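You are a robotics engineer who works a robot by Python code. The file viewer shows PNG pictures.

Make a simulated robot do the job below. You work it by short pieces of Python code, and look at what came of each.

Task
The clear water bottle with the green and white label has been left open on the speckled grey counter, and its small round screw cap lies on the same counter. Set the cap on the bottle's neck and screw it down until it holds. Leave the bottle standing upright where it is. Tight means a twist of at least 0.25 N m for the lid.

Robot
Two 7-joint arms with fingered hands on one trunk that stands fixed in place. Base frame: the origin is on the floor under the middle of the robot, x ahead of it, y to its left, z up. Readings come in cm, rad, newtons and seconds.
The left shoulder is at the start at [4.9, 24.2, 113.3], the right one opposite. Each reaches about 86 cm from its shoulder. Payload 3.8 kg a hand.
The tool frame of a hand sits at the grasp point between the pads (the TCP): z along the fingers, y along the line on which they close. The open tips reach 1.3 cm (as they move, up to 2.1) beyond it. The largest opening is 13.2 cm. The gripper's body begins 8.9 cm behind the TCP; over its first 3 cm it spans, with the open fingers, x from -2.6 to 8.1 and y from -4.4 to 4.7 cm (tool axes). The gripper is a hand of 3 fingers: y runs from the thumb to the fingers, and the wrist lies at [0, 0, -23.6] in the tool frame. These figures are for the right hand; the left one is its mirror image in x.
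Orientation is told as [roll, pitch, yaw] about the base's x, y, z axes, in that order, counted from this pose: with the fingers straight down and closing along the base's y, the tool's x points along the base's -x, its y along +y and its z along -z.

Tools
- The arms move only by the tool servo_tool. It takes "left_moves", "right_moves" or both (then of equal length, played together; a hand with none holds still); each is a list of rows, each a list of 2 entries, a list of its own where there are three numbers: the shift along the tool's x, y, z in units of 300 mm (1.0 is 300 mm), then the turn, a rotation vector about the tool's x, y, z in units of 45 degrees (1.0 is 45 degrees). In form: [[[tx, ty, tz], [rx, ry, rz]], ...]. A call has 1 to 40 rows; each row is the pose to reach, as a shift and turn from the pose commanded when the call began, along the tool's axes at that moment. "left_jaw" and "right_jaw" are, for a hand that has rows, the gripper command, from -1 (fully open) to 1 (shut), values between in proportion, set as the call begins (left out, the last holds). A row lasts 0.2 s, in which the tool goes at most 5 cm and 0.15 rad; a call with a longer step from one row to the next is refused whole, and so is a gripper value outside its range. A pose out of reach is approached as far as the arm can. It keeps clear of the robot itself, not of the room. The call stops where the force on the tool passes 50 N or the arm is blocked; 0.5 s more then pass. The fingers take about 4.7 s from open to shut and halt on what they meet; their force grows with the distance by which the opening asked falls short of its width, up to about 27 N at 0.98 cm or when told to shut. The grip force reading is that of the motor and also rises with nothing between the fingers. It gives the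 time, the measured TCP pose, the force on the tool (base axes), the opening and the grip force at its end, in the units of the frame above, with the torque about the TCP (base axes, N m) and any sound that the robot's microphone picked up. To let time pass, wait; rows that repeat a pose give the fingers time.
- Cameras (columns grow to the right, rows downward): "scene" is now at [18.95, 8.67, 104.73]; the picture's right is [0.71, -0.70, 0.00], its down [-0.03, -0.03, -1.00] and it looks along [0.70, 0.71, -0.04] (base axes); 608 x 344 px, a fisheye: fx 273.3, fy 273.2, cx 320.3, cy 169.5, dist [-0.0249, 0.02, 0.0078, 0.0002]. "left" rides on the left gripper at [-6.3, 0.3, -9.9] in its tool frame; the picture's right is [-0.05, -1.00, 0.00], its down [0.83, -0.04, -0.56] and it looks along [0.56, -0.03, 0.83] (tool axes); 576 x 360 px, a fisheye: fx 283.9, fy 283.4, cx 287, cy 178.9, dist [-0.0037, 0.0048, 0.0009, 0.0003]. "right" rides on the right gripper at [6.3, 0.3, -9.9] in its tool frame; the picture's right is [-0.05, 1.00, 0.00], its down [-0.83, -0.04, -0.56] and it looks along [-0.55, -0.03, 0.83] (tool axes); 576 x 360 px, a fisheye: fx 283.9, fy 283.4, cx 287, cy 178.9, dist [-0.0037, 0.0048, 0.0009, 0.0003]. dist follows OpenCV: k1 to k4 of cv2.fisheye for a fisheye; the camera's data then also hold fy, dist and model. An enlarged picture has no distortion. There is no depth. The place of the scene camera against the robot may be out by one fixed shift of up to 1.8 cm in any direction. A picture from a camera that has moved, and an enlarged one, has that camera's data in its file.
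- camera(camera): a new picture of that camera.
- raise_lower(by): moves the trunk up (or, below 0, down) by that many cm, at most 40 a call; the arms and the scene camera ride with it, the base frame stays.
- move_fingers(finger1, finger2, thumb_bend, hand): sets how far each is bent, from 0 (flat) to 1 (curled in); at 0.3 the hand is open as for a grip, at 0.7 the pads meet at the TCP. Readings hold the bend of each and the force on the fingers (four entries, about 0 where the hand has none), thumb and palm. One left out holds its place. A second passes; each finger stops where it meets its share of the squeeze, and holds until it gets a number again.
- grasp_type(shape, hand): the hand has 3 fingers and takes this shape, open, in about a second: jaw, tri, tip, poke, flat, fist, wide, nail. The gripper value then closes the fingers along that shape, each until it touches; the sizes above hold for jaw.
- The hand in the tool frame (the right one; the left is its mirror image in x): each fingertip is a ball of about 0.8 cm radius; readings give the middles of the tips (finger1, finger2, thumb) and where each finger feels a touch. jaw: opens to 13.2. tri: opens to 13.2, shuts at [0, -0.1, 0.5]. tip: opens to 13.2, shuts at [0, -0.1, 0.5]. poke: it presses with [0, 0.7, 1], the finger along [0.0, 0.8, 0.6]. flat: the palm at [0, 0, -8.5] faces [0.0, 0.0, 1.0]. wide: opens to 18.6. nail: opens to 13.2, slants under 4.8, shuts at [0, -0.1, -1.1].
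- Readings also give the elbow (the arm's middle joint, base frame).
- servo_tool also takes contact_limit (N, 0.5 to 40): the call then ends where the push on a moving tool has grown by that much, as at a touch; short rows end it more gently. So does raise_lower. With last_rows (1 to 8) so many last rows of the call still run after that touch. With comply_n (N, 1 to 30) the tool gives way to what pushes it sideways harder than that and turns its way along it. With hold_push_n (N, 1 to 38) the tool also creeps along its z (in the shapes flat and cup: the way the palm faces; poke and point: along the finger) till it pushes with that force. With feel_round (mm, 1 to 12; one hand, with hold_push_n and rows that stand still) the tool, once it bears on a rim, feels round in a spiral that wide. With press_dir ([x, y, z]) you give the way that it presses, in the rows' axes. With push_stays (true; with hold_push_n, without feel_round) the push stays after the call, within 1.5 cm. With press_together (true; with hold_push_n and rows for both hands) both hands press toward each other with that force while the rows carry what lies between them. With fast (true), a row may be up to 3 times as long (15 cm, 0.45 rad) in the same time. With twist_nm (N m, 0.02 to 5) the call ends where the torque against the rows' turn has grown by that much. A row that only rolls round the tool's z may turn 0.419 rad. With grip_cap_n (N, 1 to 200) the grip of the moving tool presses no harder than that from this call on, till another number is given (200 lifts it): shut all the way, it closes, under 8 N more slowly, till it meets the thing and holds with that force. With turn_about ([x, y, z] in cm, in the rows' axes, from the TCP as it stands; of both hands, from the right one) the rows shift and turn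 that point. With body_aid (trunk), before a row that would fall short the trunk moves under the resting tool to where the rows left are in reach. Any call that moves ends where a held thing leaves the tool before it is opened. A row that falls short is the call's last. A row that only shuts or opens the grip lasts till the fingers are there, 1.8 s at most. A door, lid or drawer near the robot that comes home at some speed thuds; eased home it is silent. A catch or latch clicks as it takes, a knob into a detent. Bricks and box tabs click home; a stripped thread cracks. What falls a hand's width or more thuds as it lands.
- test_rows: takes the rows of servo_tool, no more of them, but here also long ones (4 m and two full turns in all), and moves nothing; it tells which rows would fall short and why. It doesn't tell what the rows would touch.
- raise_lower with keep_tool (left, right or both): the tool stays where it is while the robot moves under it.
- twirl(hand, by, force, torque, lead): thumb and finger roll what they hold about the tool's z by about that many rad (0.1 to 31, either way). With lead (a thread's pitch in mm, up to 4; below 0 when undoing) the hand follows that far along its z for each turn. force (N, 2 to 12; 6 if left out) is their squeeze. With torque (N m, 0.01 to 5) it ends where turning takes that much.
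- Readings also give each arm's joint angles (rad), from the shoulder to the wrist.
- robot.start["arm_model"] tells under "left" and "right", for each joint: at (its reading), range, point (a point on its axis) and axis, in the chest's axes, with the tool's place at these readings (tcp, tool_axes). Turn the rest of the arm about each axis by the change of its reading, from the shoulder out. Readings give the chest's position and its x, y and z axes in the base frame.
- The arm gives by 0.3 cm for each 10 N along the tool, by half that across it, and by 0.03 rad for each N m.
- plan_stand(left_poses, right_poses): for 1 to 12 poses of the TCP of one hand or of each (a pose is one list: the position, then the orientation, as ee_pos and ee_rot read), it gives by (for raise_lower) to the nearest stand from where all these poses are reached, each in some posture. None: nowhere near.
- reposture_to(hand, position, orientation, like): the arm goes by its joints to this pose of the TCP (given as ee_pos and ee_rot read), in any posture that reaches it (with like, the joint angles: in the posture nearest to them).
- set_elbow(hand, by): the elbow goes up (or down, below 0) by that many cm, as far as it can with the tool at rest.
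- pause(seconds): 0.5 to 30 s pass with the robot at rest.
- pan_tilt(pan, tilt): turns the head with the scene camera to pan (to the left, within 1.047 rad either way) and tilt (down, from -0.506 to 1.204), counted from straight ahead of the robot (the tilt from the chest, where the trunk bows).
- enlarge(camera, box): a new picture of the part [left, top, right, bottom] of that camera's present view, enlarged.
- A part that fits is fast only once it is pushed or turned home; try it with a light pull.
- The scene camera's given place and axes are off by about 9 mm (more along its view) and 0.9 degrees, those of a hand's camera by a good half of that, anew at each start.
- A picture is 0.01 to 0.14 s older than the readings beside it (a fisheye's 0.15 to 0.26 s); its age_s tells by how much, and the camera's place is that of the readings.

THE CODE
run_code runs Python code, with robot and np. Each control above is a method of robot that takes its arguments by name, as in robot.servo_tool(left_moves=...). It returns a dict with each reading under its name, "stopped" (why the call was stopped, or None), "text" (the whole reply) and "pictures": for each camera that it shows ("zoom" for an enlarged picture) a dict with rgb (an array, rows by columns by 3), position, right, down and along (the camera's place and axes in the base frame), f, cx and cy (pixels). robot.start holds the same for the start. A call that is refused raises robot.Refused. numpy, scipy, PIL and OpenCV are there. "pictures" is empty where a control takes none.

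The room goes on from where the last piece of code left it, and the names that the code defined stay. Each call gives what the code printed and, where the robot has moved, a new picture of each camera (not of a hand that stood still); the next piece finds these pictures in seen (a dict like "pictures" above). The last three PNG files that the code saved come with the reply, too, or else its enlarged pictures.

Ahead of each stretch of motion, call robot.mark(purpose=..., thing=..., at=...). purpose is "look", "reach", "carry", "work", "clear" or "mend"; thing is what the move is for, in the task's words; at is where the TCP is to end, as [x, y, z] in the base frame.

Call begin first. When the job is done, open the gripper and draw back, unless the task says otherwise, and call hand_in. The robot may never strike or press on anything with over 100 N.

Request:
begin()

```text
The code runs in /workdir/runs/start0.
time_s: 0.0
left_ee_pos: [28.25, 33.71, 128.18]
left_ee_rot: [0.0, -0.002, 0.0]
left_wrist_force: [0.8, 0.3, 0.6]
left_moment: [-0.02, -0.02, 0.0]
left_opening: 13.21
left_finger_force: 0.0
left_shape: jaw
left_bend: [0.3, 0.3, 0.3]
left_finger forces: [0.0, 0.0, 0.0, 0.1, 0.1, 0.0]
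left_fingertips: [[-1.2, 7.35, 0.53], [1.22, 7.45, 0.4], [0.0, -7.44, 0.45]]
left_joint angles: [0.59, 2.368, 0.408, 1.669, -0.621, 2.009, -1.002]
left_elbow: [5.25, 46.21, 136.93]
right_ee_pos: [30.24, 4.06, 127.88]
right_ee_rot: [0.002, -0.001, -0.002]
right_wrist_force: [-0.9, -0.2, -0.4]
right_moment: [0.01, 0.01, 0.0]
right_opening: 13.17
right_finger_force: 0.0
right_shape: jaw
right_bend: [0.3, 0.3, 0.3]
right_finger forces: [0.1, 0.0, 0.0, 0.1, 0.0, 0.0]
right_fingertips: [[1.17, 7.42, 0.53], [-1.22, 7.42, 0.45], [0.03, -7.55, 0.37]]
right_joint angles: [2.602, 0.648, -1.126, 1.433, 2.318, -1.936, 0.037]
right_elbow: [29.06, -22.93, 138.91]
trunk travel left (down, up): [-43.5, 4.6]
chest position: [1.76, 0.05, 113.9]
chest axes: [[0.9501, -0.0002, -0.3119], [0.0002, 1.0, 0.0], [0.3119, -0.0001, 0.9501]]
head pan, tilt: [0.794, 0.037]
at 0 s; pictures: scene, right, left
```

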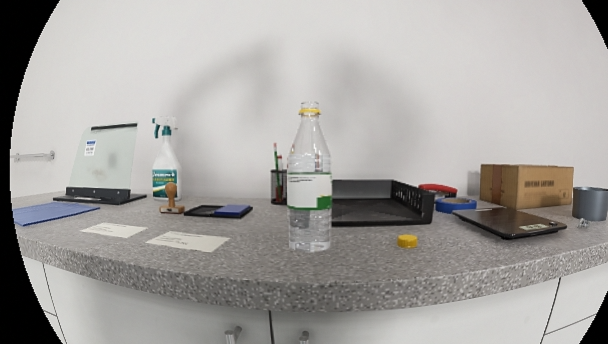

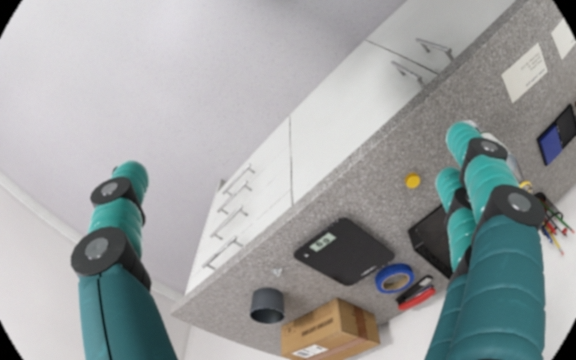

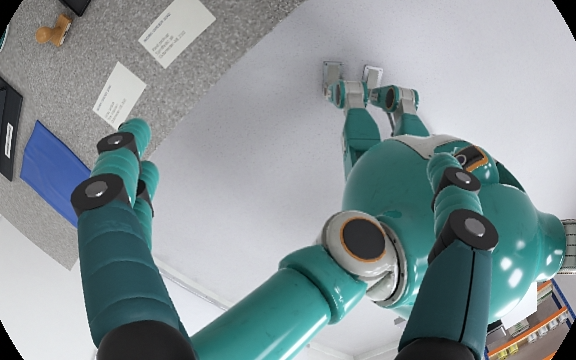

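```python
import json
s=robot.start
print(s.keys())
print(json.dumps(s['arm_model'],default=lambda o: np.array(o).tolist()))
for k,p in s['pictures'].items():
    print(k,{a:(np.round(b,4).tolist() if a not in('rgb','model') else (b if a=='model' else b.shape)) for a,b in p.items()})
z1=robot.enlarge(camera='scene',box=[250,90,370,260])
z2=robot.enlarge(camera='scene',box=[377,222,437,258])
z3=robot.enlarge(camera='scene',box=[280,92,340,132])
for z in (z1,z2,z3):
    p=z['pictures']['zoom']
    print({a:(np.round(b,4).tolist() if a not in('rgb','model') else (b if a=='model' else b.shape)) for a,b in p.items()})
```

```text
dict_keys(['stopped', 'text', 'time_s', 'left_ee_pos', 'left_ee_rot', 'left_wrist_force', 'left_moment', 'left_opening', 'left_finger_force', 'left_shape', 'left_bend', 'left_finger forces', 'left_fingertips', 'left_joint angles', 'left_elbow', 'right_ee_pos', 'right_ee_rot', 'right_wrist_force', 'right_moment', 'right_opening', 'right_finger_force', 'right_shape', 'right_bend', 'right_finger forces', 'right_fingertips', 'right_joint angles', 'right_elbow', 'trunk travel left (down, up)', 'chest position', 'chest axes', 'head pan, tilt', 'pictures', 'arm_model'])
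{"left": {"at": [0.58975, 2.36911, 0.40788, 1.66941, -0.62221, 2.0087, -1.00217], "range": [[-1.15192, 2.96706], [-0.40143, 2.56563], [-2.56563, 2.56563], [0.03491, 2.51327], [-2.86234, 2.86234], [-2.00713, 2.00713], [-3.00197, 3.00197]], "point": [[2.0, 17.39, 0.0], [3.13, 24.19, 0.33], [0.56, 31.17, 6.51], [-3.75, 46.22, 23.03], [1.28, 43.59, 31.23], [13.27, 33.75, 44.22], [14.99, 33.74, 39.0]], "axis": [[0.0, -0.9553, -0.2955], [0.8311, -0.1643, 0.5312], [0.2658, -0.7218, -0.6391], [0.7781, 0.552, -0.2999], [-0.5926, 0.4866, -0.642], [0.5108, 0.8432, 0.1676], [-0.3128, 0.0007, 0.9498]], "slides": [false, false, false, false, false, false, false], "tcp": [20.66, 33.73, 21.77], "tool_axes": [[-0.9498, -0.0011, -0.3128], [-0.0008, 1.0, -0.001], [0.3128, -0.0007, -0.9498]]}, "right": {"at": [2.60211, 0.64804, -1.12591, 1.43309, 2.3171, -1.93609, 0.0363], "range": [[-1.15192, 2.96706], [-0.40143, 2.56563], [-2.56563, 2.56563], [0.03491, 2.51327], [-2.86234, 2.86234], [-2.00713, 2.00713], [-3.00197, 3.00197]], "point": [[2.0, -17.39, 0.0], [3.05, -23.17, 3.62], [7.72, -24.02, 12.05], [17.99, -23.17, 32.34], [18.13, -14.93, 37.95], [15.24, 3.95, 44.64], [16.95, 3.96, 39.41]], "axis": [[0.0, -0.9553, 0.2955], [0.858, -0.1518, -0.4907], [0.4828, -0.0875, 0.8713], [-0.8499, -0.2867, 0.4422], [-0.1429, 0.933, 0.3304], [0.9494, 0.0349, 0.3121], [0.3122, 0.0014, -0.95]], "slides": [false, false, false, false, false, false, false], "tcp": [22.62, 3.98, 22.19], "tool_axes": [[-0.95, 0.0014, -0.3122], [0.0009, 1.0, 0.0018], [0.3122, 0.0014, -0.95]]}}
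scene {'position': [18.95, 8.67, 104.73], 'right': [0.713, -0.7012, 0.0], 'down': [-0.0258, -0.0262, -0.9993], 'along': [0.7007, 0.7125, -0.0367], 'f': 273.3, 'cx': 320.3, 'cy': 169.5, 'fy': 273.2, 'dist': [-0.0249, 0.02, 0.0078, 0.0002], 'model': 'fisheye', 'age_s': 0.205, 'rgb': (344, 608, 3)}
right {'position': [23.84, 4.22, 137.83], 'right': [0.0532, 0.9986, 0.0027], 'down': [0.8306, -0.0458, 0.5551], 'along': [0.5543, -0.0274, -0.8318], 'f': 283.9, 'cx': 287.0, 'cy': 178.9, 'fy': 283.4, 'dist': [-0.0037, 0.0048, 0.0009, 0.0003], 'model': 'fisheye', 'age_s': 0.199, 'rgb': (360, 576, 3)}
left {'position': [34.48, 34.21, 138.04], 'right': [0.0526, -0.9986, 0.0022], 'down': [-0.8314, -0.0426, 0.5541], 'along': [-0.5533, -0.0309, -0.8324], 'f': 283.9, 'cx': 287.0, 'cy': 178.9, 'fy': 283.4, 'dist': [-0.0037, 0.0048, 0.0009, 0.0003], 'model': 'fisheye', 'age_s': 0.195, 'rgb': (360, 576, 3)}
{'position': [18.95, 8.67, 104.73], 'right': [0.713, -0.7012, 0.0], 'down': [-0.0258, -0.0262, -0.9993], 'along': [0.7007, 0.7125, -0.0367], 'f': 919.5, 'cx': 341.9, 'cy': 282.6, 'age_s': 0.205, 'rgb': (608, 608, 3)}
{'position': [18.95, 8.67, 104.73], 'right': [0.713, -0.7012, 0.0], 'down': [-0.0258, -0.0262, -0.9993], 'along': [0.7007, 0.7125, -0.0367], 'f': 2268.1, 'cx': -478.6, 'cy': -330.3, 'age_s': 0.205, 'rgb': (608, 608, 3)}
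{'position': [18.95, 8.67, 104.73], 'right': [0.713, -0.7012, 0.0], 'down': [-0.0258, -0.0262, -0.9993], 'along': [0.7007, 0.7125, -0.0367], 'f': 2268.1, 'cx': 392.9, 'cy': 794.5, 'age_s': 0.205, 'rgb': (608, 608, 3)}
at 0 s; pictures: 002_zoom.png, 003_zoom.png, 004_zoom.png
```

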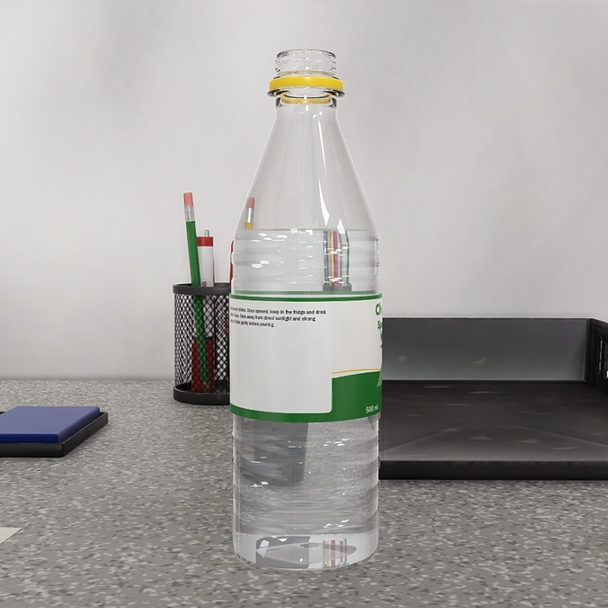

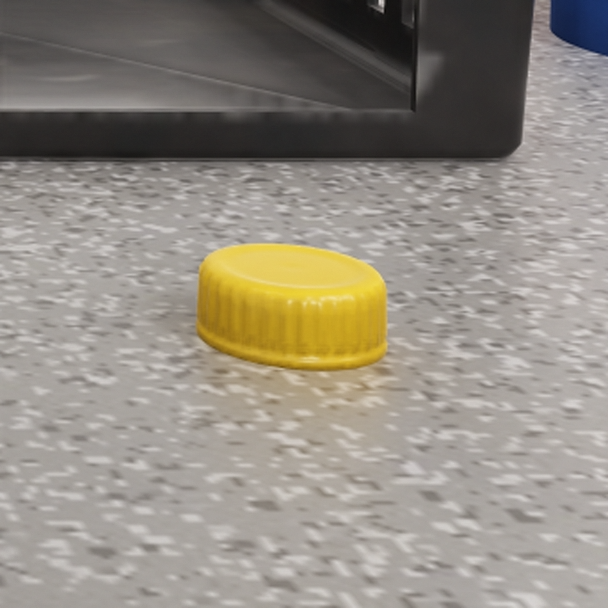

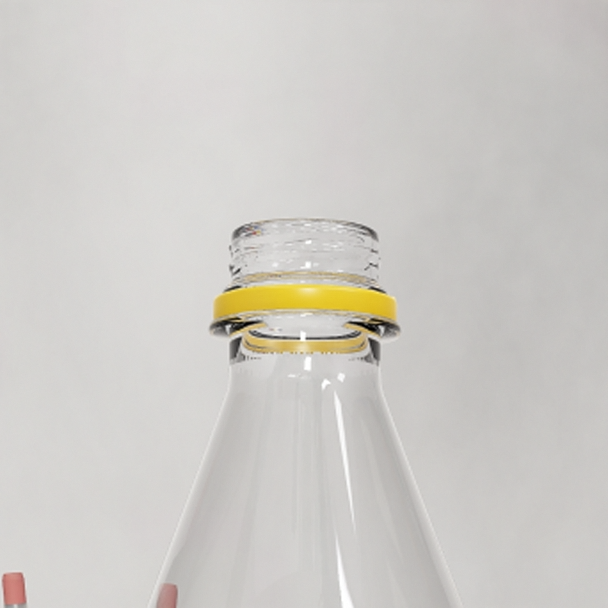

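```python
import cv2
from PIL import Image
from scipy.spatial.transform import Rotation as Rot
def info(p): return {a:(np.round(b,4).tolist() if a not in('rgb','model') else (b if a=='model' else b.shape)) for a,b in p.items()}
def ray(p,u,v):
    x=(u-p['cx'])/p['f']; y=(v-p['cy'])/p.get('fy',p['f'])
    if p.get('model')=='fisheye':
        td=np.hypot(x,y); k=p['dist']; t=td
        for _ in range(30):
            t-= (t*(1+k[0]*t**2+k[1]*t**4+k[2]*t**6+k[3]*t**8)-td)/(1+3*k[0]*t**2+5*k[1]*t**4+7*k[2]*t**6+9*k[3]*t**8)
        d=np.array([np.sin(t)*x/max(td,1e-9),np.sin(t)*y/max(td,1e-9),np.cos(t)])
    else:
        d=np.array([x,y,1.]); d/=np.linalg.norm(d)
    w=d[0]*np.array(p['right'])+d[1]*np.array(p['down'])+d[2]*np.array(p['along'])
    return np.array(p['position'],float), w/np.linalg.norm(w)
def proj(p,X):
    d=np.array(X,float)-np.array(p['position'])
    c=np.array([d@np.array(p['right']),d@np.array(p['down']),d@np.array(p['along'])])
    if p.get('model')=='fisheye':
        r=np.hypot(c[0],c[1]); t=np.arctan2(r,c[2]); k=p['dist']
        td=t*(1+k[0]*t**2+k[1]*t**4+k[2]*t**6+k[3]*t**8)
        x,y=td*c[0]/r,td*c[1]/r
    else: x,y=c[0]/c[2],c[1]/c[2]
    return np.array([p['cx']+p['f']*x,p['cy']+p.get('fy',p['f'])*y])
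def tri(rays):
    A=np.zeros((3,3));b=np.zeros(3)
    for o,d in rays:
        M=np.eye(3)-np.outer(d,d);A+=M;b+=M@o
    X=np.linalg.solve(A,b)
    return X,[np.linalg.norm((np.eye(3)-np.outer(d,d))@(X-o)) for o,d in rays]
def onz(p,u,v,z):
    o,d=ray(p,u,v); return o+d*(z-o[2])/d[2]
Z=lambda cam,box: robot.enlarge(camera=cam,box=box)['pictures']['zoom']
S1,S2,S3=[z['pictures']['zoom'] for z in (z1,z2,z3)]
R1=Z('right',[383,151,443,211])
R2=Z('right',[440,105,560,225])
R3=Z('right',[486,20,576,110])
for p in (R1,R2,R3): print(info(p))
```

```text
{'position': [23.84, 4.22, 137.83], 'right': [0.0532, 0.9986, 0.0027], 'down': [0.8306, -0.0458, 0.5551], 'along': [0.5543, -0.0274, -0.8318], 'f': 2148.7, 'cx': -751.9, 'cy': 270.1, 'age_s': 0.199, 'rgb': (576, 576, 3)}
{'position': [23.84, 4.22, 137.83], 'right': [0.0532, 0.9986, 0.0027], 'down': [0.8306, -0.0458, 0.5551], 'along': [0.5543, -0.0274, -0.8318], 'f': 651.0, 'cx': -390.0, 'cy': 338.9, 'age_s': 0.199, 'rgb': (576, 576, 3)}
{'position': [23.84, 4.22, 137.83], 'right': [0.0532, 0.9986, 0.0027], 'down': [0.8306, -0.0458, 0.5551], 'along': [0.5543, -0.0274, -0.8318], 'f': 312.4, 'cx': -94.1, 'cy': 669.7, 'age_s': 0.199, 'rgb': (576, 576, 3)}
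at 0 s; pictures: 005_zoom.png, 006_zoom.png, 007_zoom.png
```

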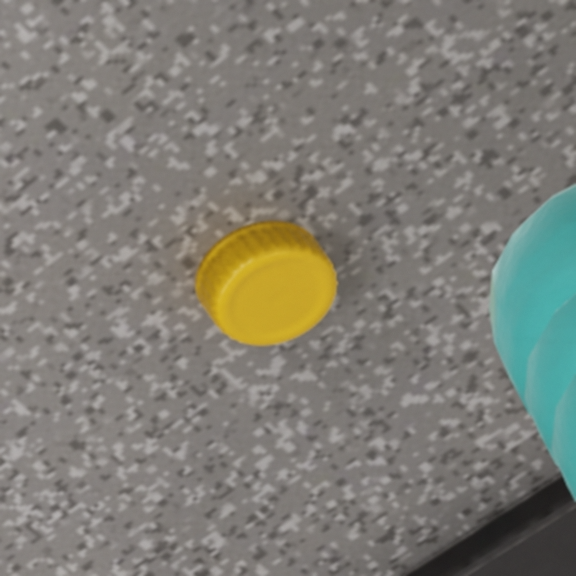

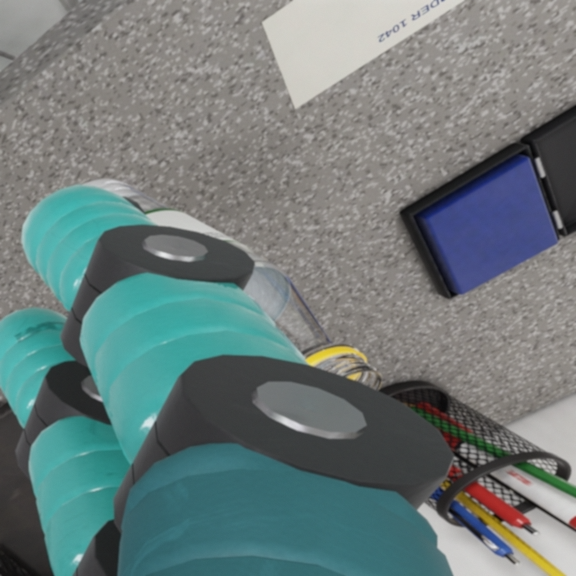

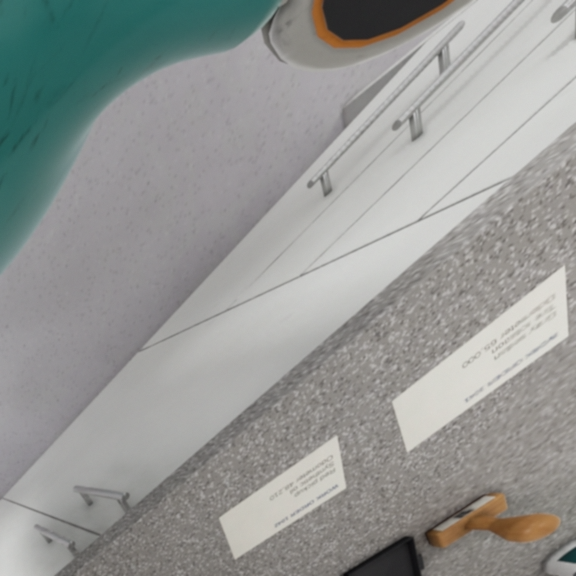

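```python
print('cap top',tri([ray(S2,292,267),ray(R1,276,297)]))
L1=Z('left',[80,0,230,140])
S4=Z('scene',[75,200,235,270])
S5=Z('scene',[160,120,480,330])
for p in (L1,S4,S5): print(info(p))
```

```text
cap top (array([56.22075718, 28.05144462, 92.8617512 ]), [np.float64(0.7117270583812616), np.float64(0.711727058381266)])
{'position': [34.48, 34.21, 138.04], 'right': [0.0526, -0.9986, 0.0022], 'down': [-0.8314, -0.0426, 0.5541], 'along': [-0.5533, -0.0309, -0.8324], 'f': 653.4, 'cx': 709.7, 'cy': 640.8, 'age_s': 0.195, 'rgb': (576, 576, 3)}
{'position': [18.95, 8.67, 104.73], 'right': [0.713, -0.7012, 0.0], 'down': [-0.0258, -0.0262, -0.9993], 'along': [0.7007, 0.7125, -0.0367], 'f': 594.7, 'cx': 801.1, 'cy': 105.1, 'age_s': 0.205, 'rgb': (608, 608, 3)}
{'position': [18.95, 8.67, 104.73], 'right': [0.713, -0.7012, 0.0], 'down': [-0.0258, -0.0262, -0.9993], 'along': [0.7007, 0.7125, -0.0367], 'f': 391.1, 'cx': 304.6, 'cy': 192.3, 'age_s': 0.205, 'rgb': (608, 608, 3)}
at 0 s; pictures: 008_zoom.png, 009_zoom.png, 010_zoom.png
```

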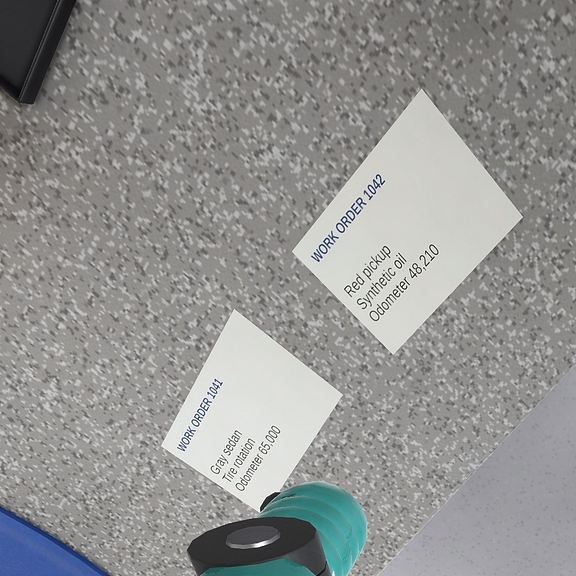

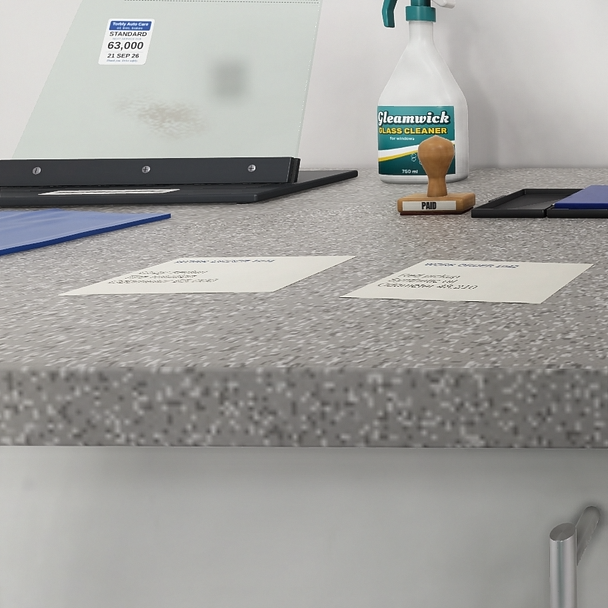

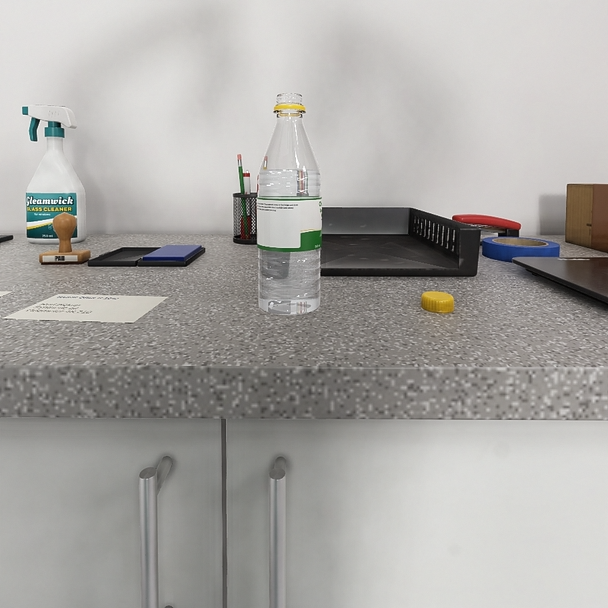

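```python
obs={
'2TL':[(L1,293,252),(S4,395,262),(R3,346,488)],
'2TR':[(L1,421,89),(S4,594,264),(R2,296,108)],
'2BR':[(L1,523,216),(S4,539,304),(R2,262,22)],
'2BL':[(L1,394,355),(S4,341,297),(R3,337,436)],
'1TL':[(L1,162,444),(S4,160,256),(R3,568,336)],
'1TR':[(L1,234,309),(S4,354,256),(R3,408,452)],
'1BR':[(L1,342,396),(S4,261,293),(R3,392,401)],
}
for k,v in obs.items():
    rs=[ray(*a) for a in v]
    print(k,'LR',np.round(tri([rs[0],rs[2]])[0],2),np.round(tri([rs[0],rs[2]])[1][0],2),'LS',np.round(tri([rs[0],rs[1]])[0],2),np.round(tri([rs[0],rs[1]])[1][0],2),'RS',np.round(tri([rs[1],rs[2]])[0],2),np.round(tri([rs[1],rs[2]])[1][0],2))
R4=Z('right',[505,165,550,210])
R5=Z('right',[290,200,470,360])
S6=Z('scene',[400,160,608,260])
```

```text
2TL LR [30.22 59.19 92.52] 0.69 LS [29.37 60.01 91.35] 1.45 RS [28.99 61.47 91.2 ] 0.81
2TR LR [38.32 49.98 92.56] 0.58 LS [38.77 50.33 91.36] 0.25 RS [38.48 51.2  91.27] 0.39
2BR LR [32.83 45.22 92.27] 0.61 LS [33.05 45.44 91.17] 0.36 RS [32.74 46.44 91.  ] 0.29
2BL LR [24.69 54.45 92.36] 0.68 LS [24.64 54.8  91.28] 0.5 RS [24.2  56.3  91.03] 0.13
1TL LR [17.56 72.54 91.9 ] 0.92 LS [16.95 72.63 91.56] 1.34 RS [16.16 73.7  91.76] 0.53
1TR LR [26.81 63.97 92.36] 0.77 LS [26.74 64.46 91.4 ] 0.66 RS [26.23 65.92 91.27] 0.06
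1BR LR [21.77 58.74 91.97] 0.71 LS [21.43 59.03 91.22] 0.83 RS [20.88 60.3  91.13] 0.2
at 0 s; pictures: 011_zoom.png, 012_zoom.png, 013_zoom.png
```

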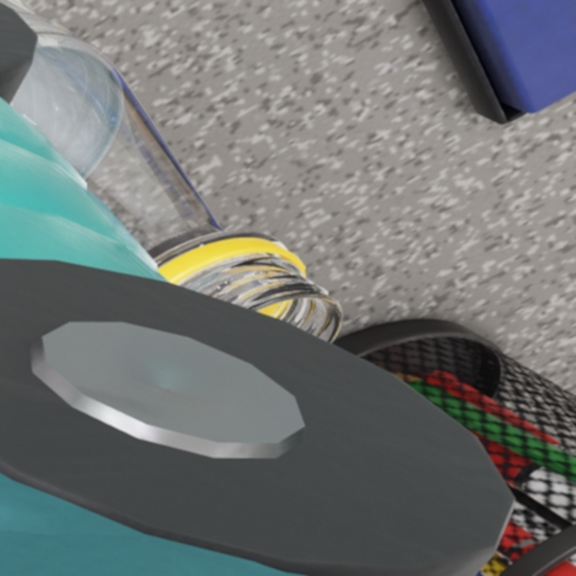

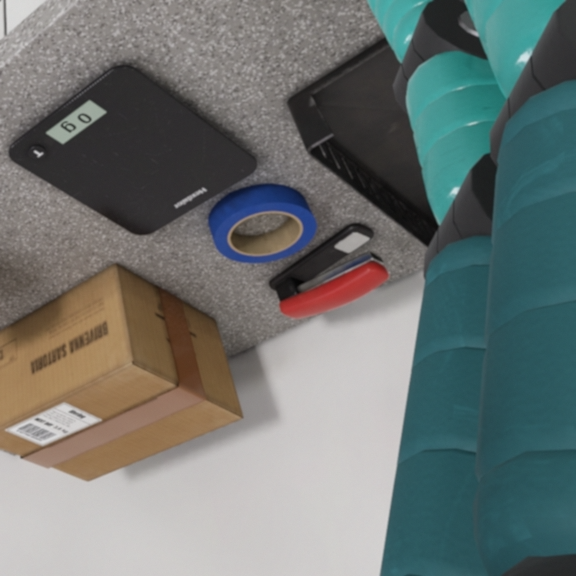

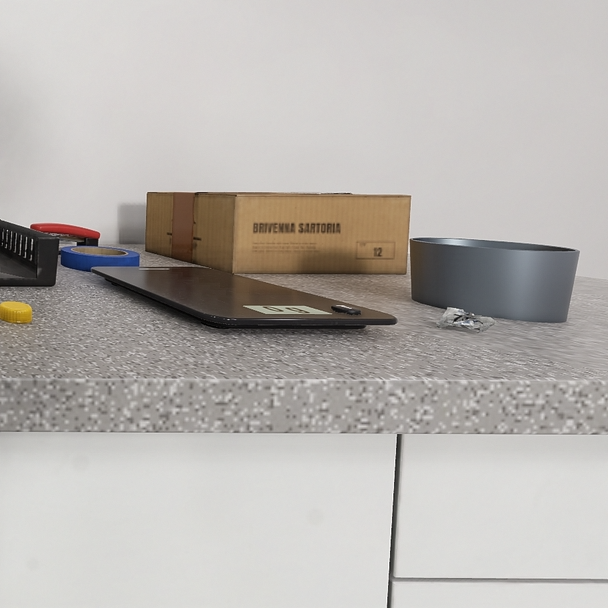

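```python
from scipy.optimize import least_squares
for zc in (91.0,91.3,91.6,92.0):
    fr=onz(S1,306,570,zc)
    o,d=ray(S1,306,350); dh=d[:2]/np.linalg.norm(d[:2])
    D0=np.linalg.norm(fr[:2]-o[:2]); D=D0/(1-0.068)
    c=o[:2]+dh*D
    o2,d2=ray(S3,305.5,236); top=o2+d2*D/np.linalg.norm(d2[:2])
    print(zc,'bottle',np.round(c,2),'D',round(D,2),'diam',round(153/919.5*D,2),'top',np.round(top,2),'cap',np.round(onz(S2,292,341,zc),2),np.round(onz(R1,276,297,zc+1.25),2))
print('ring',tri([ray(S3,306,312),ray(R4,231,283)]))
for u in (0,304,600): print('edge',np.round(onz(S5,u,366,91.3),1))
print('edge L',np.round(onz(L1,381,575,91.6),1),np.round(onz(L1,575,372,91.6),1))
print('tray',np.round(onz(S5,476,276,91.3),1),np.round(onz(S5,325,276,91.3),1))
AM=s['arm_model']
def chest(r): return np.array(r['chest position']),np.array(r['chest axes']).T
def fk(side,q,r,full=False):
    m=AM[side]; R=np.eye(3); t=np.zeros(3); pts=[]
    for i in range(7):
        a=np.array(m['axis'][i]);a=a/np.linalg.norm(a);p=np.array(m['point'][i])
        pts.append(R@p+t)
        Ri=Rot.from_rotvec(a*(q[i]-m['at'][i])).as_matrix()
        t=t+R@(p-Ri@p); R=R@Ri
    cp,cR=chest(r)
    P=cp+cR@(R@np.array(m['tcp'])+t); RR=cR@R@np.array(m['tool_axes']).T
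    if full: return P,RR,[cp+cR@p for p in pts]
    return P,RR
R0=np.diag([-1.,1,-1])
def rpy2R(e): return Rot.from_euler('xyz',e).as_matrix()@R0
def R2rpy(R): return Rot.from_matrix(R@R0.T).as_euler('xyz')
for side in('left','right'):
    P,RR,pts=fk(side,s[side+'_joint angles'],s,True); print(np.round(P,2),np.round(R2rpy(RR),3)); print(np.round(pts,1))
```

```text
91.0 bottle [47.02 39.54] D 41.72 diam 6.94 top [ 47.05  39.51 113.39] cap [57.58 27.94 91.  ] [56.5  29.11 92.25]
91.3 bottle [46.41 38.87] D 40.81 diam 6.79 top [ 46.44  38.84 113.2 ] cap [56.73 27.51 91.3 ] [56.29 28.95 92.55]
91.6 bottle [45.79 38.19] D 39.9 diam 6.64 top [ 45.82  38.17 113.01] cap [55.89 27.09 91.6 ] [56.07 28.78 92.85]
92.0 bottle [44.98 37.29] D 38.69 diam 6.44 top [ 45.    37.27 112.76] cap [54.76 26.53 92.  ] [55.79 28.56 93.25]
ring (array([ 45.12818532,  38.46911606, 111.83413622]), [np.float64(0.7451221970951996), np.float64(0.7451221970951943)])
edge [22.7 43.5 91.3]
edge [38.2 28.3 91.3]
edge [53.3 13.5 91.3]
edge L [ 8.6 59.1 91.6] [24.8 42.6 91.6]
tray [73.  30.1 91.3] [58.2 44.6 91.3]
[ 28.17  33.76 128.14] [-0.003 -0.     0.   ]
[[  3.7  17.4 113.3]
 [  4.8  24.2 113.2]
 [  4.3  31.2 119.9]
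 [  5.4  46.3 136.9]
 [ 12.7  43.7 143.2]
 [ 28.2  33.8 151.8]
 [ 28.2  33.8 146.3]]
[ 30.16   4.02 127.92] [ 0.001  0.001 -0.002]
[[  3.7 -17.3 113.3]
 [  5.8 -23.1 116.4]
 [ 12.8 -24.  122.9]
 [ 28.9 -23.1 139. ]
 [ 30.8 -14.9 144.3]
 [ 30.2   4.  151.6]
 [ 30.2   4.  146.1]]
at 0 s; pictures: none, as the robot has not moved
```

```python
def ik(side,P,R,q0,r,w=0.02):
    rg=np.array(AM[side]['range']); q0=np.clip(np.array(q0,float),rg[:,0]+1e-3,rg[:,1]-1e-3)
    def f(q):
        p,rr=fk(side,q,r)
        return np.r_[(p-P),30*Rot.from_matrix(rr@R.T).as_rotvec(),w*(q-q0)]
    o=least_squares(f,q0,bounds=(rg[:,0],rg[:,1]))
    return o.x,np.linalg.norm(o.fun[:6])
def follow(side,poses,q,r,n=10):
    P0,Ra=fk(side,q,r)
    for P,R in poses:
        rv=Rot.from_matrix(R@Ra.T).as_rotvec()
        for t in np.linspace(0,1,n+1)[1:]:
            q,e=ik(side,P0+(np.array(P)-P0)*t,Rot.from_rotvec(rv*t).as_matrix()@Ra,q,r)
        pts=fk(side,q,r,True)[2]
        print(np.round(P,1),np.round(q,2),round(e,2),'elbow',np.round(pts[3],1),'wrist',np.round(pts[5],1))
        P0,Ra=np.array(P,float),R
    return q
follow('left',[([56,28.3,120],rpy2R([0,0,0.5])),([56,28.3,93.5],rpy2R([0,0,1.5])),([45.6,38.3,116],rpy2R([0,0,2.5])),([45.6,38.3,113.5],rpy2R([0,0,3.1]))],s['left_joint angles'],s)
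def sideR(az,pitch=0,up=1):
    z=np.array([np.cos(az)*np.cos(pitch),np.sin(az)*np.cos(pitch),-np.sin(pitch)])
    x=np.array([0,0,1.])*up; x-=z*(x@z); x/=np.linalg.norm(x)
    return np.c_[x,np.cross(z,x),z]
for az in (60,70,80,90,100):
    print('az',az)
    follow('right',[([38,12,112],sideR(np.radians(az),0.6)),([45.6,38.3,101],sideR(np.radians(az),0.0))],s['right_joint angles'],s)
    print(robot.plan_stand(right_poses=[[45.6,38.3,101]+list(R2rpy(sideR(np.radians(az),0.0)))])['text'])
print(robot.plan_stand(right_poses=[[45.6,38.3,114,0,0,0]])['text'])
print(robot.plan_stand(left_poses=[[45.6,38.3,114,0,0,0],[56,28.3,93.5,0,0,1.5]])['text'])
```

```text
[ 56.   28.3 120. ] [-0.78  2.57  1.57  1.13 -1.17  1.82 -0.59] 5.12 elbow [ 24.7  41.2 130.5] wrist [ 50.3  30.7 141.9]
[56.  28.3 93.5] [-1.15  2.57  1.41  1.4  -1.25  1.31  0.5 ] 2.49 elbow [ 27.1  43.2 122.9] wrist [ 53.2  29.7 117.5]
[ 45.6  38.3 116. ] [-0.77  2.3   1.52  1.36 -1.16  1.9   1.37] 0.0 elbow [ 19.2  47.6 129. ] wrist [ 45.6  38.3 139.6]
[ 45.6  38.3 113.5] [-0.78  2.27  1.46  1.42 -1.15  1.82  1.98] 0.0 elbow [ 18.7  48.2 128.5] wrist [ 45.6  38.3 137.1]
az 60
[ 38  12 112] [ 2.25  0.93 -1.39  2.32  1.07 -0.81  2.82] 0.0 elbow [ 33.1 -34.  130.1] wrist [ 28.3  -4.9 125.4]
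[ 45.6  38.3 101. ] [ 1.49 -0.02 -1.22  1.38 -0.38 -0.58  3.  ] 0.0 elbow [ 32.8 -12.  100.2] wrist [ 33.8  17.8 101. ]
solution.py:74: UserWarning: Gimbal lock detected. Setting third angle to zero since it is not possible to uniquely determine all angles.
by: -10.0
az 70
[ 38  12 112] [ 2.24  1.   -1.44  2.26  1.24 -0.6   2.5 ] 0.0 elbow [ 32.5 -35.9 129.8] wrist [ 31.3  -6.3 125.4]
[ 45.6  38.3 101. ] [ 1.44  0.01 -1.13  1.33 -0.18 -0.3   2.74] 0.0 elbow [ 32.8 -13.4  99.2] wrist [ 37.5  16.1 101. ]
by: -10.0
az 80
[ 38  12 112] [ 2.35  1.02 -1.62  2.18  1.68 -0.35  1.98] 0.0 elbow [ 31.  -36.1 132.1] wrist [ 34.6  -7.2 125.4]
[ 45.6  38.3 101. ] [ 1.52  0.06 -1.17  1.23  0.39 -0.03  2.29] 0.0 elbow [ 34.3 -14.  101.6] wrist [ 41.5  15.  101. ]
by: -10.0
az 90
[ 38  12 112] [ 2.22  1.02 -1.51  2.07  2.15 -0.44  1.35] 0.0 elbow [ 32.5 -36.6 129.1] wrist [ 38.   -7.5 125.3]
[ 45.6  38.3 101. ] [ 1.42 -0.05 -0.88  1.05  2.07 -0.42  0.34] 0.0 elbow [ 32.  -11.9  98.9] wrist [ 45.6  14.7 101. ]
by: -20.0
az 100
[ 38  12 112] [ 2.07  0.97 -1.36  1.94  2.34 -0.64  1.01] 0.0 elbow [ 34.2 -36.2 125.5] wrist [ 41.4  -7.2 125.3]
[ 45.6  38.3 101. ] [ 1.54 -0.1  -0.88  0.76  2.43 -0.71  0.03] 0.0 elbow [ 32.6  -9.5 102.2] wrist [ 49.7  15.  101. ]
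by: -20.0
by: None
by: 0.0
at 0 s; pictures: scene
```

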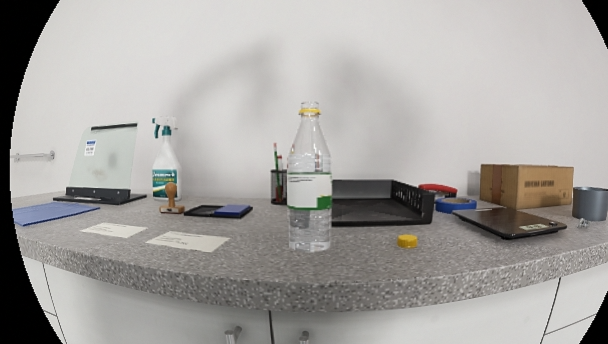

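```python
import warnings; warnings.filterwarnings('ignore')
def pose(r,side): return np.array(r[side+'_ee_pos'],float),rpy2R(r[side+'_ee_rot'])
def rows_from(P0,Ra,poses):
    out=[];prev=np.zeros(3)
    for P,R in poses:
        rv=Rot.from_matrix(Ra.T@R).as_rotvec(); n=np.linalg.norm(rv)
        if n>1e-9:
            c=[rv*(1+2*np.pi*k/n) for k in(-2,-1,0,1)]
            rv=min(c,key=lambda a:np.linalg.norm(a-prev))
        prev=rv
        out.append([(Ra.T@(np.array(P)-P0)/30).tolist(),(rv/(np.pi/4)).tolist()])
    return out
PL,RL=pose(s,'left');PR,RR=pose(s,'right')
for yaw in (0,0.8,1.6,2.4,3.0):
    t=robot.test_rows(left_moves=rows_from(PL,RL,[([48,27,122],rpy2R([0,0,yaw/2])),([56,28.3,105],rpy2R([0,0,yaw])),([56,28.3,93.3],rpy2R([0,0,yaw]))]))
    print('L',yaw,t['text'])
print(t.keys())
for az in (55,65,75,85):
  for pitch in (0,0.2,0.4):
    R=sideR(np.radians(az),pitch); B=np.array([45.6,38.3,101])
    t=robot.test_rows(right_moves=rows_from(PR,RR,[(B-R[:,2]*20+[0,0,3],R),(B,R)]))
    print('R',az,pitch,t['text'], robot.plan_stand(right_poses=[list(B)+list(R2rpy(R))])['text'])
```

```text
L 0 left hand would fall short: row 1, 2, 3 (row 1: joint 2, 6 at its end (1 is at the shoulder); short by 1.5 cm and 0.0 rad; another posture of the arm reaches the last pose; with body_aid the robot looks for a place from which the rows are in reach)
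left fingertips at the last pose, as now bent (base frame): [[57.1, 35.7, 92.8], [54.7, 35.7, 92.8], [55.9, 20.8, 92.9]]
L 0.8 left hand would fall short: row 1, 2, 3 (row 1: joint 2, 6 at its end (1 is at the shoulder); short by 1.5 cm and 0.035 rad; another posture of the arm reaches the last pose; with body_aid the robot looks for a place from which the rows are in reach)
left fingertips at the last pose, as now bent (base frame): [[51.4, 34.3, 92.8], [49.8, 32.6, 92.8], [61.3, 23.1, 92.9]]
L 1.6 left hand would fall short: row 1, 2, 3 (row 1: joint 2, 6 at its end (1 is at the shoulder); short by 1.4 cm and 0.052 rad; another posture of the arm reaches the last pose; with body_aid the robot looks for a place from which the rows are in reach)
left fingertips at the last pose, as now bent (base frame): [[48.5, 29.3, 92.8], [48.6, 26.9, 92.8], [63.4, 28.6, 92.9]]
L 2.4 left hand would fall short: row 1, 2, 3 (row 1: joint 2, 6 at its end (1 is at the shoulder); short by 1.5 cm and 0.07 rad; another posture of the arm reaches the last pose; with body_aid the robot looks for a place from which the rows are in reach)
left fingertips at the last pose, as now bent (base frame): [[50.0, 23.7, 92.8], [51.8, 22.1, 92.8], [61.0, 33.9, 92.9]]
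L 3.0 left hand would fall short: row 1, 2, 3 (row 1: joint 2, 6 at its end (1 is at the shoulder); short by 1.5 cm and 0.087 rad; another posture of the arm reaches the last pose; with body_aid the robot looks for a place from which the rows are in reach)
left fingertips at the last pose, as now bent (base frame): [[53.7, 21.2, 92.8], [56.1, 20.8, 92.8], [57.0, 35.8, 92.9]]
dict_keys(['stopped', 'text', 'left hand would fall short', 'left fingertips at the last pose, as now bent (base frame)', 'pictures'])
R 55 0 right hand would fall short: row 1, 2 (row 1: the arm would meet the robot's body; short by 1.9 cm and 0.157 rad; another posture of the arm reaches the last pose; with body_aid the robot looks for a place from which the rows are in reach)
right fingertips at the last pose, as now bent (base frame): [[51.9, 34.4, 102.2], [51.8, 34.4, 99.8], [39.6, 42.8, 101.1]] by: -10.0
R 55 0.2 every row is in reach
right fingertips at the last pose, as now bent (base frame): [[52.0, 34.6, 102.1], [51.7, 34.2, 99.8], [39.6, 42.8, 101.0]] by: -10.0
R 55 0.4 every row is in reach
right fingertips at the last pose, as now bent (base frame): [[52.1, 34.7, 102.0], [51.6, 34.0, 99.7], [39.6, 42.8, 100.9]] by: 0.0
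R 65 0 every row is in reach
right fingertips at the last pose, as now bent (base frame): [[52.4, 35.6, 102.2], [52.4, 35.6, 99.8], [38.9, 41.8, 101.1]] by: -10.0
R 65 0.2 every row is in reach
right fingertips at the last pose, as now bent (base frame): [[52.5, 35.8, 102.1], [52.3, 35.3, 99.8], [38.9, 41.7, 101.0]] by: -10.0
R 65 0.4 every row is in reach
right fingertips at the last pose, as now bent (base frame): [[52.6, 35.9, 102.0], [52.2, 35.1, 99.7], [38.9, 41.7, 100.9]] by: -10.0
R 75 0 every row is in reach
right fingertips at the last pose, as now bent (base frame): [[52.8, 36.8, 102.2], [52.8, 36.8, 99.8], [38.4, 40.5, 101.1]] by: -10.0
R 75 0.2 every row is in reach
right fingertips at the last pose, as now bent (base frame): [[52.8, 37.0, 102.1], [52.7, 36.6, 99.8], [38.4, 40.5, 101.0]] by: -10.0
R 75 0.4 every row is in reach
right fingertips at the last pose, as now bent (base frame): [[52.9, 37.2, 102.0], [52.6, 36.3, 99.7], [38.3, 40.5, 100.9]] by: -10.0
R 85 0 every row is in reach
right fingertips at the last pose, as now bent (base frame): [[52.9, 38.1, 102.2], [52.9, 38.1, 99.8], [38.1, 39.3, 101.1]] by: -20.0
R 85 0.2 every row is in reach
right fingertips at the last pose, as now bent (base frame): [[52.9, 38.3, 102.1], [52.9, 37.8, 99.8], [38.1, 39.3, 101.0]] by: -10.0
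R 85 0.4 every row is in reach
right fingertips at the last pose, as now bent (base frame): [[53.0, 38.5, 102.0], [52.9, 37.6, 99.7], [38.1, 39.2, 100.9]] by: -10.0
at 0 s; pictures: scene
```

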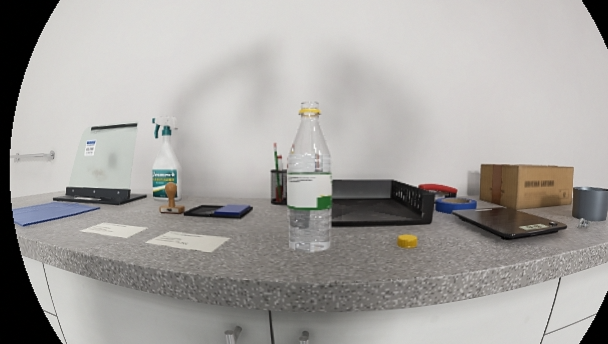

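```python
rng=np.random.default_rng(0)
def sols(side,P,R,r,n=120):
    rg=np.array(AM[side]['range']);out=[]
    for _ in range(n):
        q,e=ik(side,np.array(P,float),R,rng.uniform(rg[:,0],rg[:,1]),r,w=0.005)
        if e<0.05:
            mg=np.minimum(q-rg[:,0],rg[:,1]-q)[:6].min()
            out.append((mg,q,fk(side,q,r,True)[2][3]))
    out.sort(key=lambda a:-a[0]); return out
for name,P in (('cap',[56,28.3,93.3]),('abovecap',[54,28,117]),('neck',[45.6,38.3,114]),('mid',[42,26,122])):
    print(name)
    o=sols('left',P,rpy2R([0,0,0]),s,80)
    for mg,q,e in o[::max(1,len(o)//14)]: print(round(mg,2),np.round(q,2),np.round(e,0))
```

```text
cap
0.69 [ 2.    1.19 -1.76  1.47  1.89 -1.32  2.19] [ 31.  43. 124.]
0.63 [ 1.91  1.2  -1.62  1.47  1.82 -1.38  2.21] [ 31.  44. 122.]
0.55 [ 1.81  1.19 -1.45  1.47 -1.39  1.46 -0.91] [ 31.  44. 120.]
0.5 [ 1.73  1.18 -1.33  1.47 -1.45  1.51 -0.9 ] [ 31.  44. 118.]
0.43 [ 1.66  1.17 -1.21  1.47  1.63 -1.57  2.24] [ 31.  45. 117.]
0.34 [ 1.55  1.13 -1.02  1.46 -1.6   1.67 -0.9 ] [ 31.  45. 114.]
0.26 [ 1.47  1.08 -0.87  1.46  1.46 -1.75  2.24] [ 31.  44. 112.]
0.21 [ 2.02 -0.19  1.79  1.47 -1.53 -1.65  0.71] [ 35.   8. 115.]
0.15 [ 1.82 -0.21  1.47  1.47  1.82  1.86 -2.41] [ 35.   9. 109.]
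0.11 [ 2.39  0.04  2.46  1.46 -2.03 -1.2   0.8 ] [ 34.  11. 127.]
0.0 [ 1.28  0.89 -0.46  1.45 -1.98  2.01 -0.97] [ 32.  41. 105.]
0.0 [ 1.67 -0.17  1.22  1.47 -1.15 -2.01  0.79] [ 35.  11. 105.]
0.0 [ 2.44  0.1   2.57  1.45 -2.14 -1.12  0.85] [ 34.  12. 128.]
0.0 [ 1.28  0.89 -0.46  1.45  1.16 -2.01  2.17] [ 32.  41. 105.]
0.0 [ 1.67 -0.17  1.22  1.47  1.99  2.01 -2.35] [ 35.  11. 105.]
0.0 [ 1.67 -0.17  1.22  1.47 -1.15 -2.01  0.79] [ 35.  11. 105.]
0.0 [ 1.67 -0.17  1.22  1.47 -1.15 -2.01  0.79] [ 35.  11. 105.]
abovecap
0.32 [ 2.56  1.15 -2.    1.22 -0.93  1.69 -1.1 ] [ 27.  39. 135.]
0.27 [ 2.49  1.17 -1.87  1.23  2.14 -1.74  2.07] [ 27.  40. 134.]
0.26 [ 2.47  1.17 -1.83  1.23 -1.02  1.75 -1.06] [ 27.  40. 134.]
0.13 [ 2.28  1.18 -1.49  1.23 -1.19  1.88 -1.  ] [ 29.  41. 131.]
0.08 [ 2.21  1.18 -1.37  1.23 -1.24  1.93 -0.98] [ 30.  41. 129.]
0.07 [ 2.2   1.17 -1.34  1.23 -1.26  1.94 -0.97] [ 30.  41. 129.]
0.0 [ 2.81  0.29  2.57  1.21  0.6   1.51 -2.05] [ 27.  16. 140.]
0.0 [ 2.36  0.01  1.64  1.23 -1.79 -2.01  0.76] [ 34.  11. 127.]
0.0 [ 2.11  1.15 -1.18  1.22 -1.34  2.01 -0.95] [ 31.  41. 127.]
0.0 [ 2.36  0.01  1.64  1.23 -1.79 -2.01  0.76] [ 34.  11. 127.]
0.0 [ 2.11  1.15 -1.18  1.22  1.8  -2.01  2.19] [ 31.  41. 127.]
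0.0 [ 2.36  0.01  1.64  1.23 -1.79 -2.01  0.76] [ 34.  11. 127.]
0.0 [ 2.36  0.01  1.64  1.23  1.35  2.01 -2.38] [ 34.  11. 127.]
0.0 [ 2.36  0.01  1.64  1.23 -1.79 -2.01  0.76] [ 34.  11. 127.]
0.0 [ 2.11  1.15 -1.18  1.22 -1.34  2.01 -0.95] [ 31.  41. 127.]
0.0 [ 2.81  0.29  2.57  1.21  0.6   1.51 -2.05] [ 27.  16. 140.]
neck
0.27 [ 2.58  1.57 -1.96  1.6  -1.1   1.74 -1.1 ] [ 18.  49. 131.]
0.23 [-0.37  2.34  0.9   1.42 -0.96  1.69 -1.21] [ 17.  46. 132.]
0.21 [-0.65  2.29  1.31  1.41  2.04 -1.8   2.  ] [ 18.  48. 130.]
0.16 [-0.21  2.41  0.65  1.43  2.29 -1.61  1.87] [ 17.  45. 135.]
0.12 [-0.15  2.45  0.53  1.43  2.36 -1.57  1.83] [ 16.  44. 136.]
0.09 [-1.01  2.28  1.79  1.41  1.89 -1.92  2.05] [ 20.  49. 127.]
0.06 [ 2.91  0.38  2.43  1.58 -2.59 -1.31  0.77] [ 24.  18. 143.]
0.0 [ 2.22  0.07  1.47  1.6  -1.84 -2.01  0.27] [ 36.  13. 124.]
0.0 [-0.05  2.57  0.29  1.44 -0.63  1.48 -1.41] [ 16.  41. 138.]
0.0 [ 1.85  1.54 -0.97  1.59 -1.28  2.01 -0.99] [ 22.  50. 124.]
0.0 [-0.05  2.57  0.29  1.44  2.51 -1.48  1.73] [ 16.  41. 138.]
0.0 [ 2.22  0.07  1.47  1.6  -1.84 -2.01  0.27] [ 36.  13. 124.]
0.0 [ 2.22  0.07  1.47  1.6  -1.84 -2.01  0.27] [ 36.  13. 124.]
0.0 [ 2.22  0.07  1.47  1.6   1.3   2.01 -2.87] [ 36.  13. 124.]
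0.0 [ 1.85  1.54 -0.97  1.59 -1.28  2.01 -0.99] [ 22.  50. 124.]
mid
0.11 [ 2.86  1.35 -2.03  1.64  2.29 -1.77  2.3 ] [ 19.  44. 138.]
0.05 [-0.59  2.47  1.55  1.44  2.16 -1.96  2.34] [ 21.  43. 133.]
0.0 [-0.13  2.57  0.85  1.45 -0.7   1.74 -0.99] [ 17.  40. 138.]
0.0 [-0.13  2.57  0.85  1.45  2.44 -1.74  2.15] [ 17.  40. 138.]
0.0 [ 2.35  1.38 -1.3   1.64 -1.02  2.01 -0.66] [ 24.  45. 132.]
0.0 [ 2.35  1.38 -1.3   1.64 -1.02  2.01 -0.66] [ 24.  45. 132.]
0.0 [ 2.61 -0.17  1.68  1.64 -2.11 -2.01  0.51] [ 27.   4. 132.]
0.0 [-0.13  2.57  0.85  1.45 -0.7   1.74 -0.99] [ 17.  40. 138.]
0.0 [ 2.35  1.38 -1.3   1.64 -1.02  2.01 -0.66] [ 24.  45. 132.]
0.0 [ 2.61 -0.17  1.68  1.64 -2.11 -2.01  0.51] [ 27.   4. 132.]
0.0 [ 2.61 -0.17  1.68  1.64 -2.11 -2.01  0.51] [ 27.   4. 132.]
0.0 [-0.13  2.57  0.85  1.45  2.44 -1.74  2.15] [ 17.  40. 138.]
0.0 [ 2.35  1.38 -1.3   1.64  2.12 -2.01  2.48] [ 24.  45. 132.]
0.0 [ 2.61 -0.17  1.68  1.64 -2.11 -2.01  0.51] [ 27.   4. 132.]
0.0 [ 2.97  1.31 -2.2   1.63 -0.8   1.71 -0.9 ] [ 18.  43. 139.]
at 0 s; pictures: none, as the robot has not moved
```

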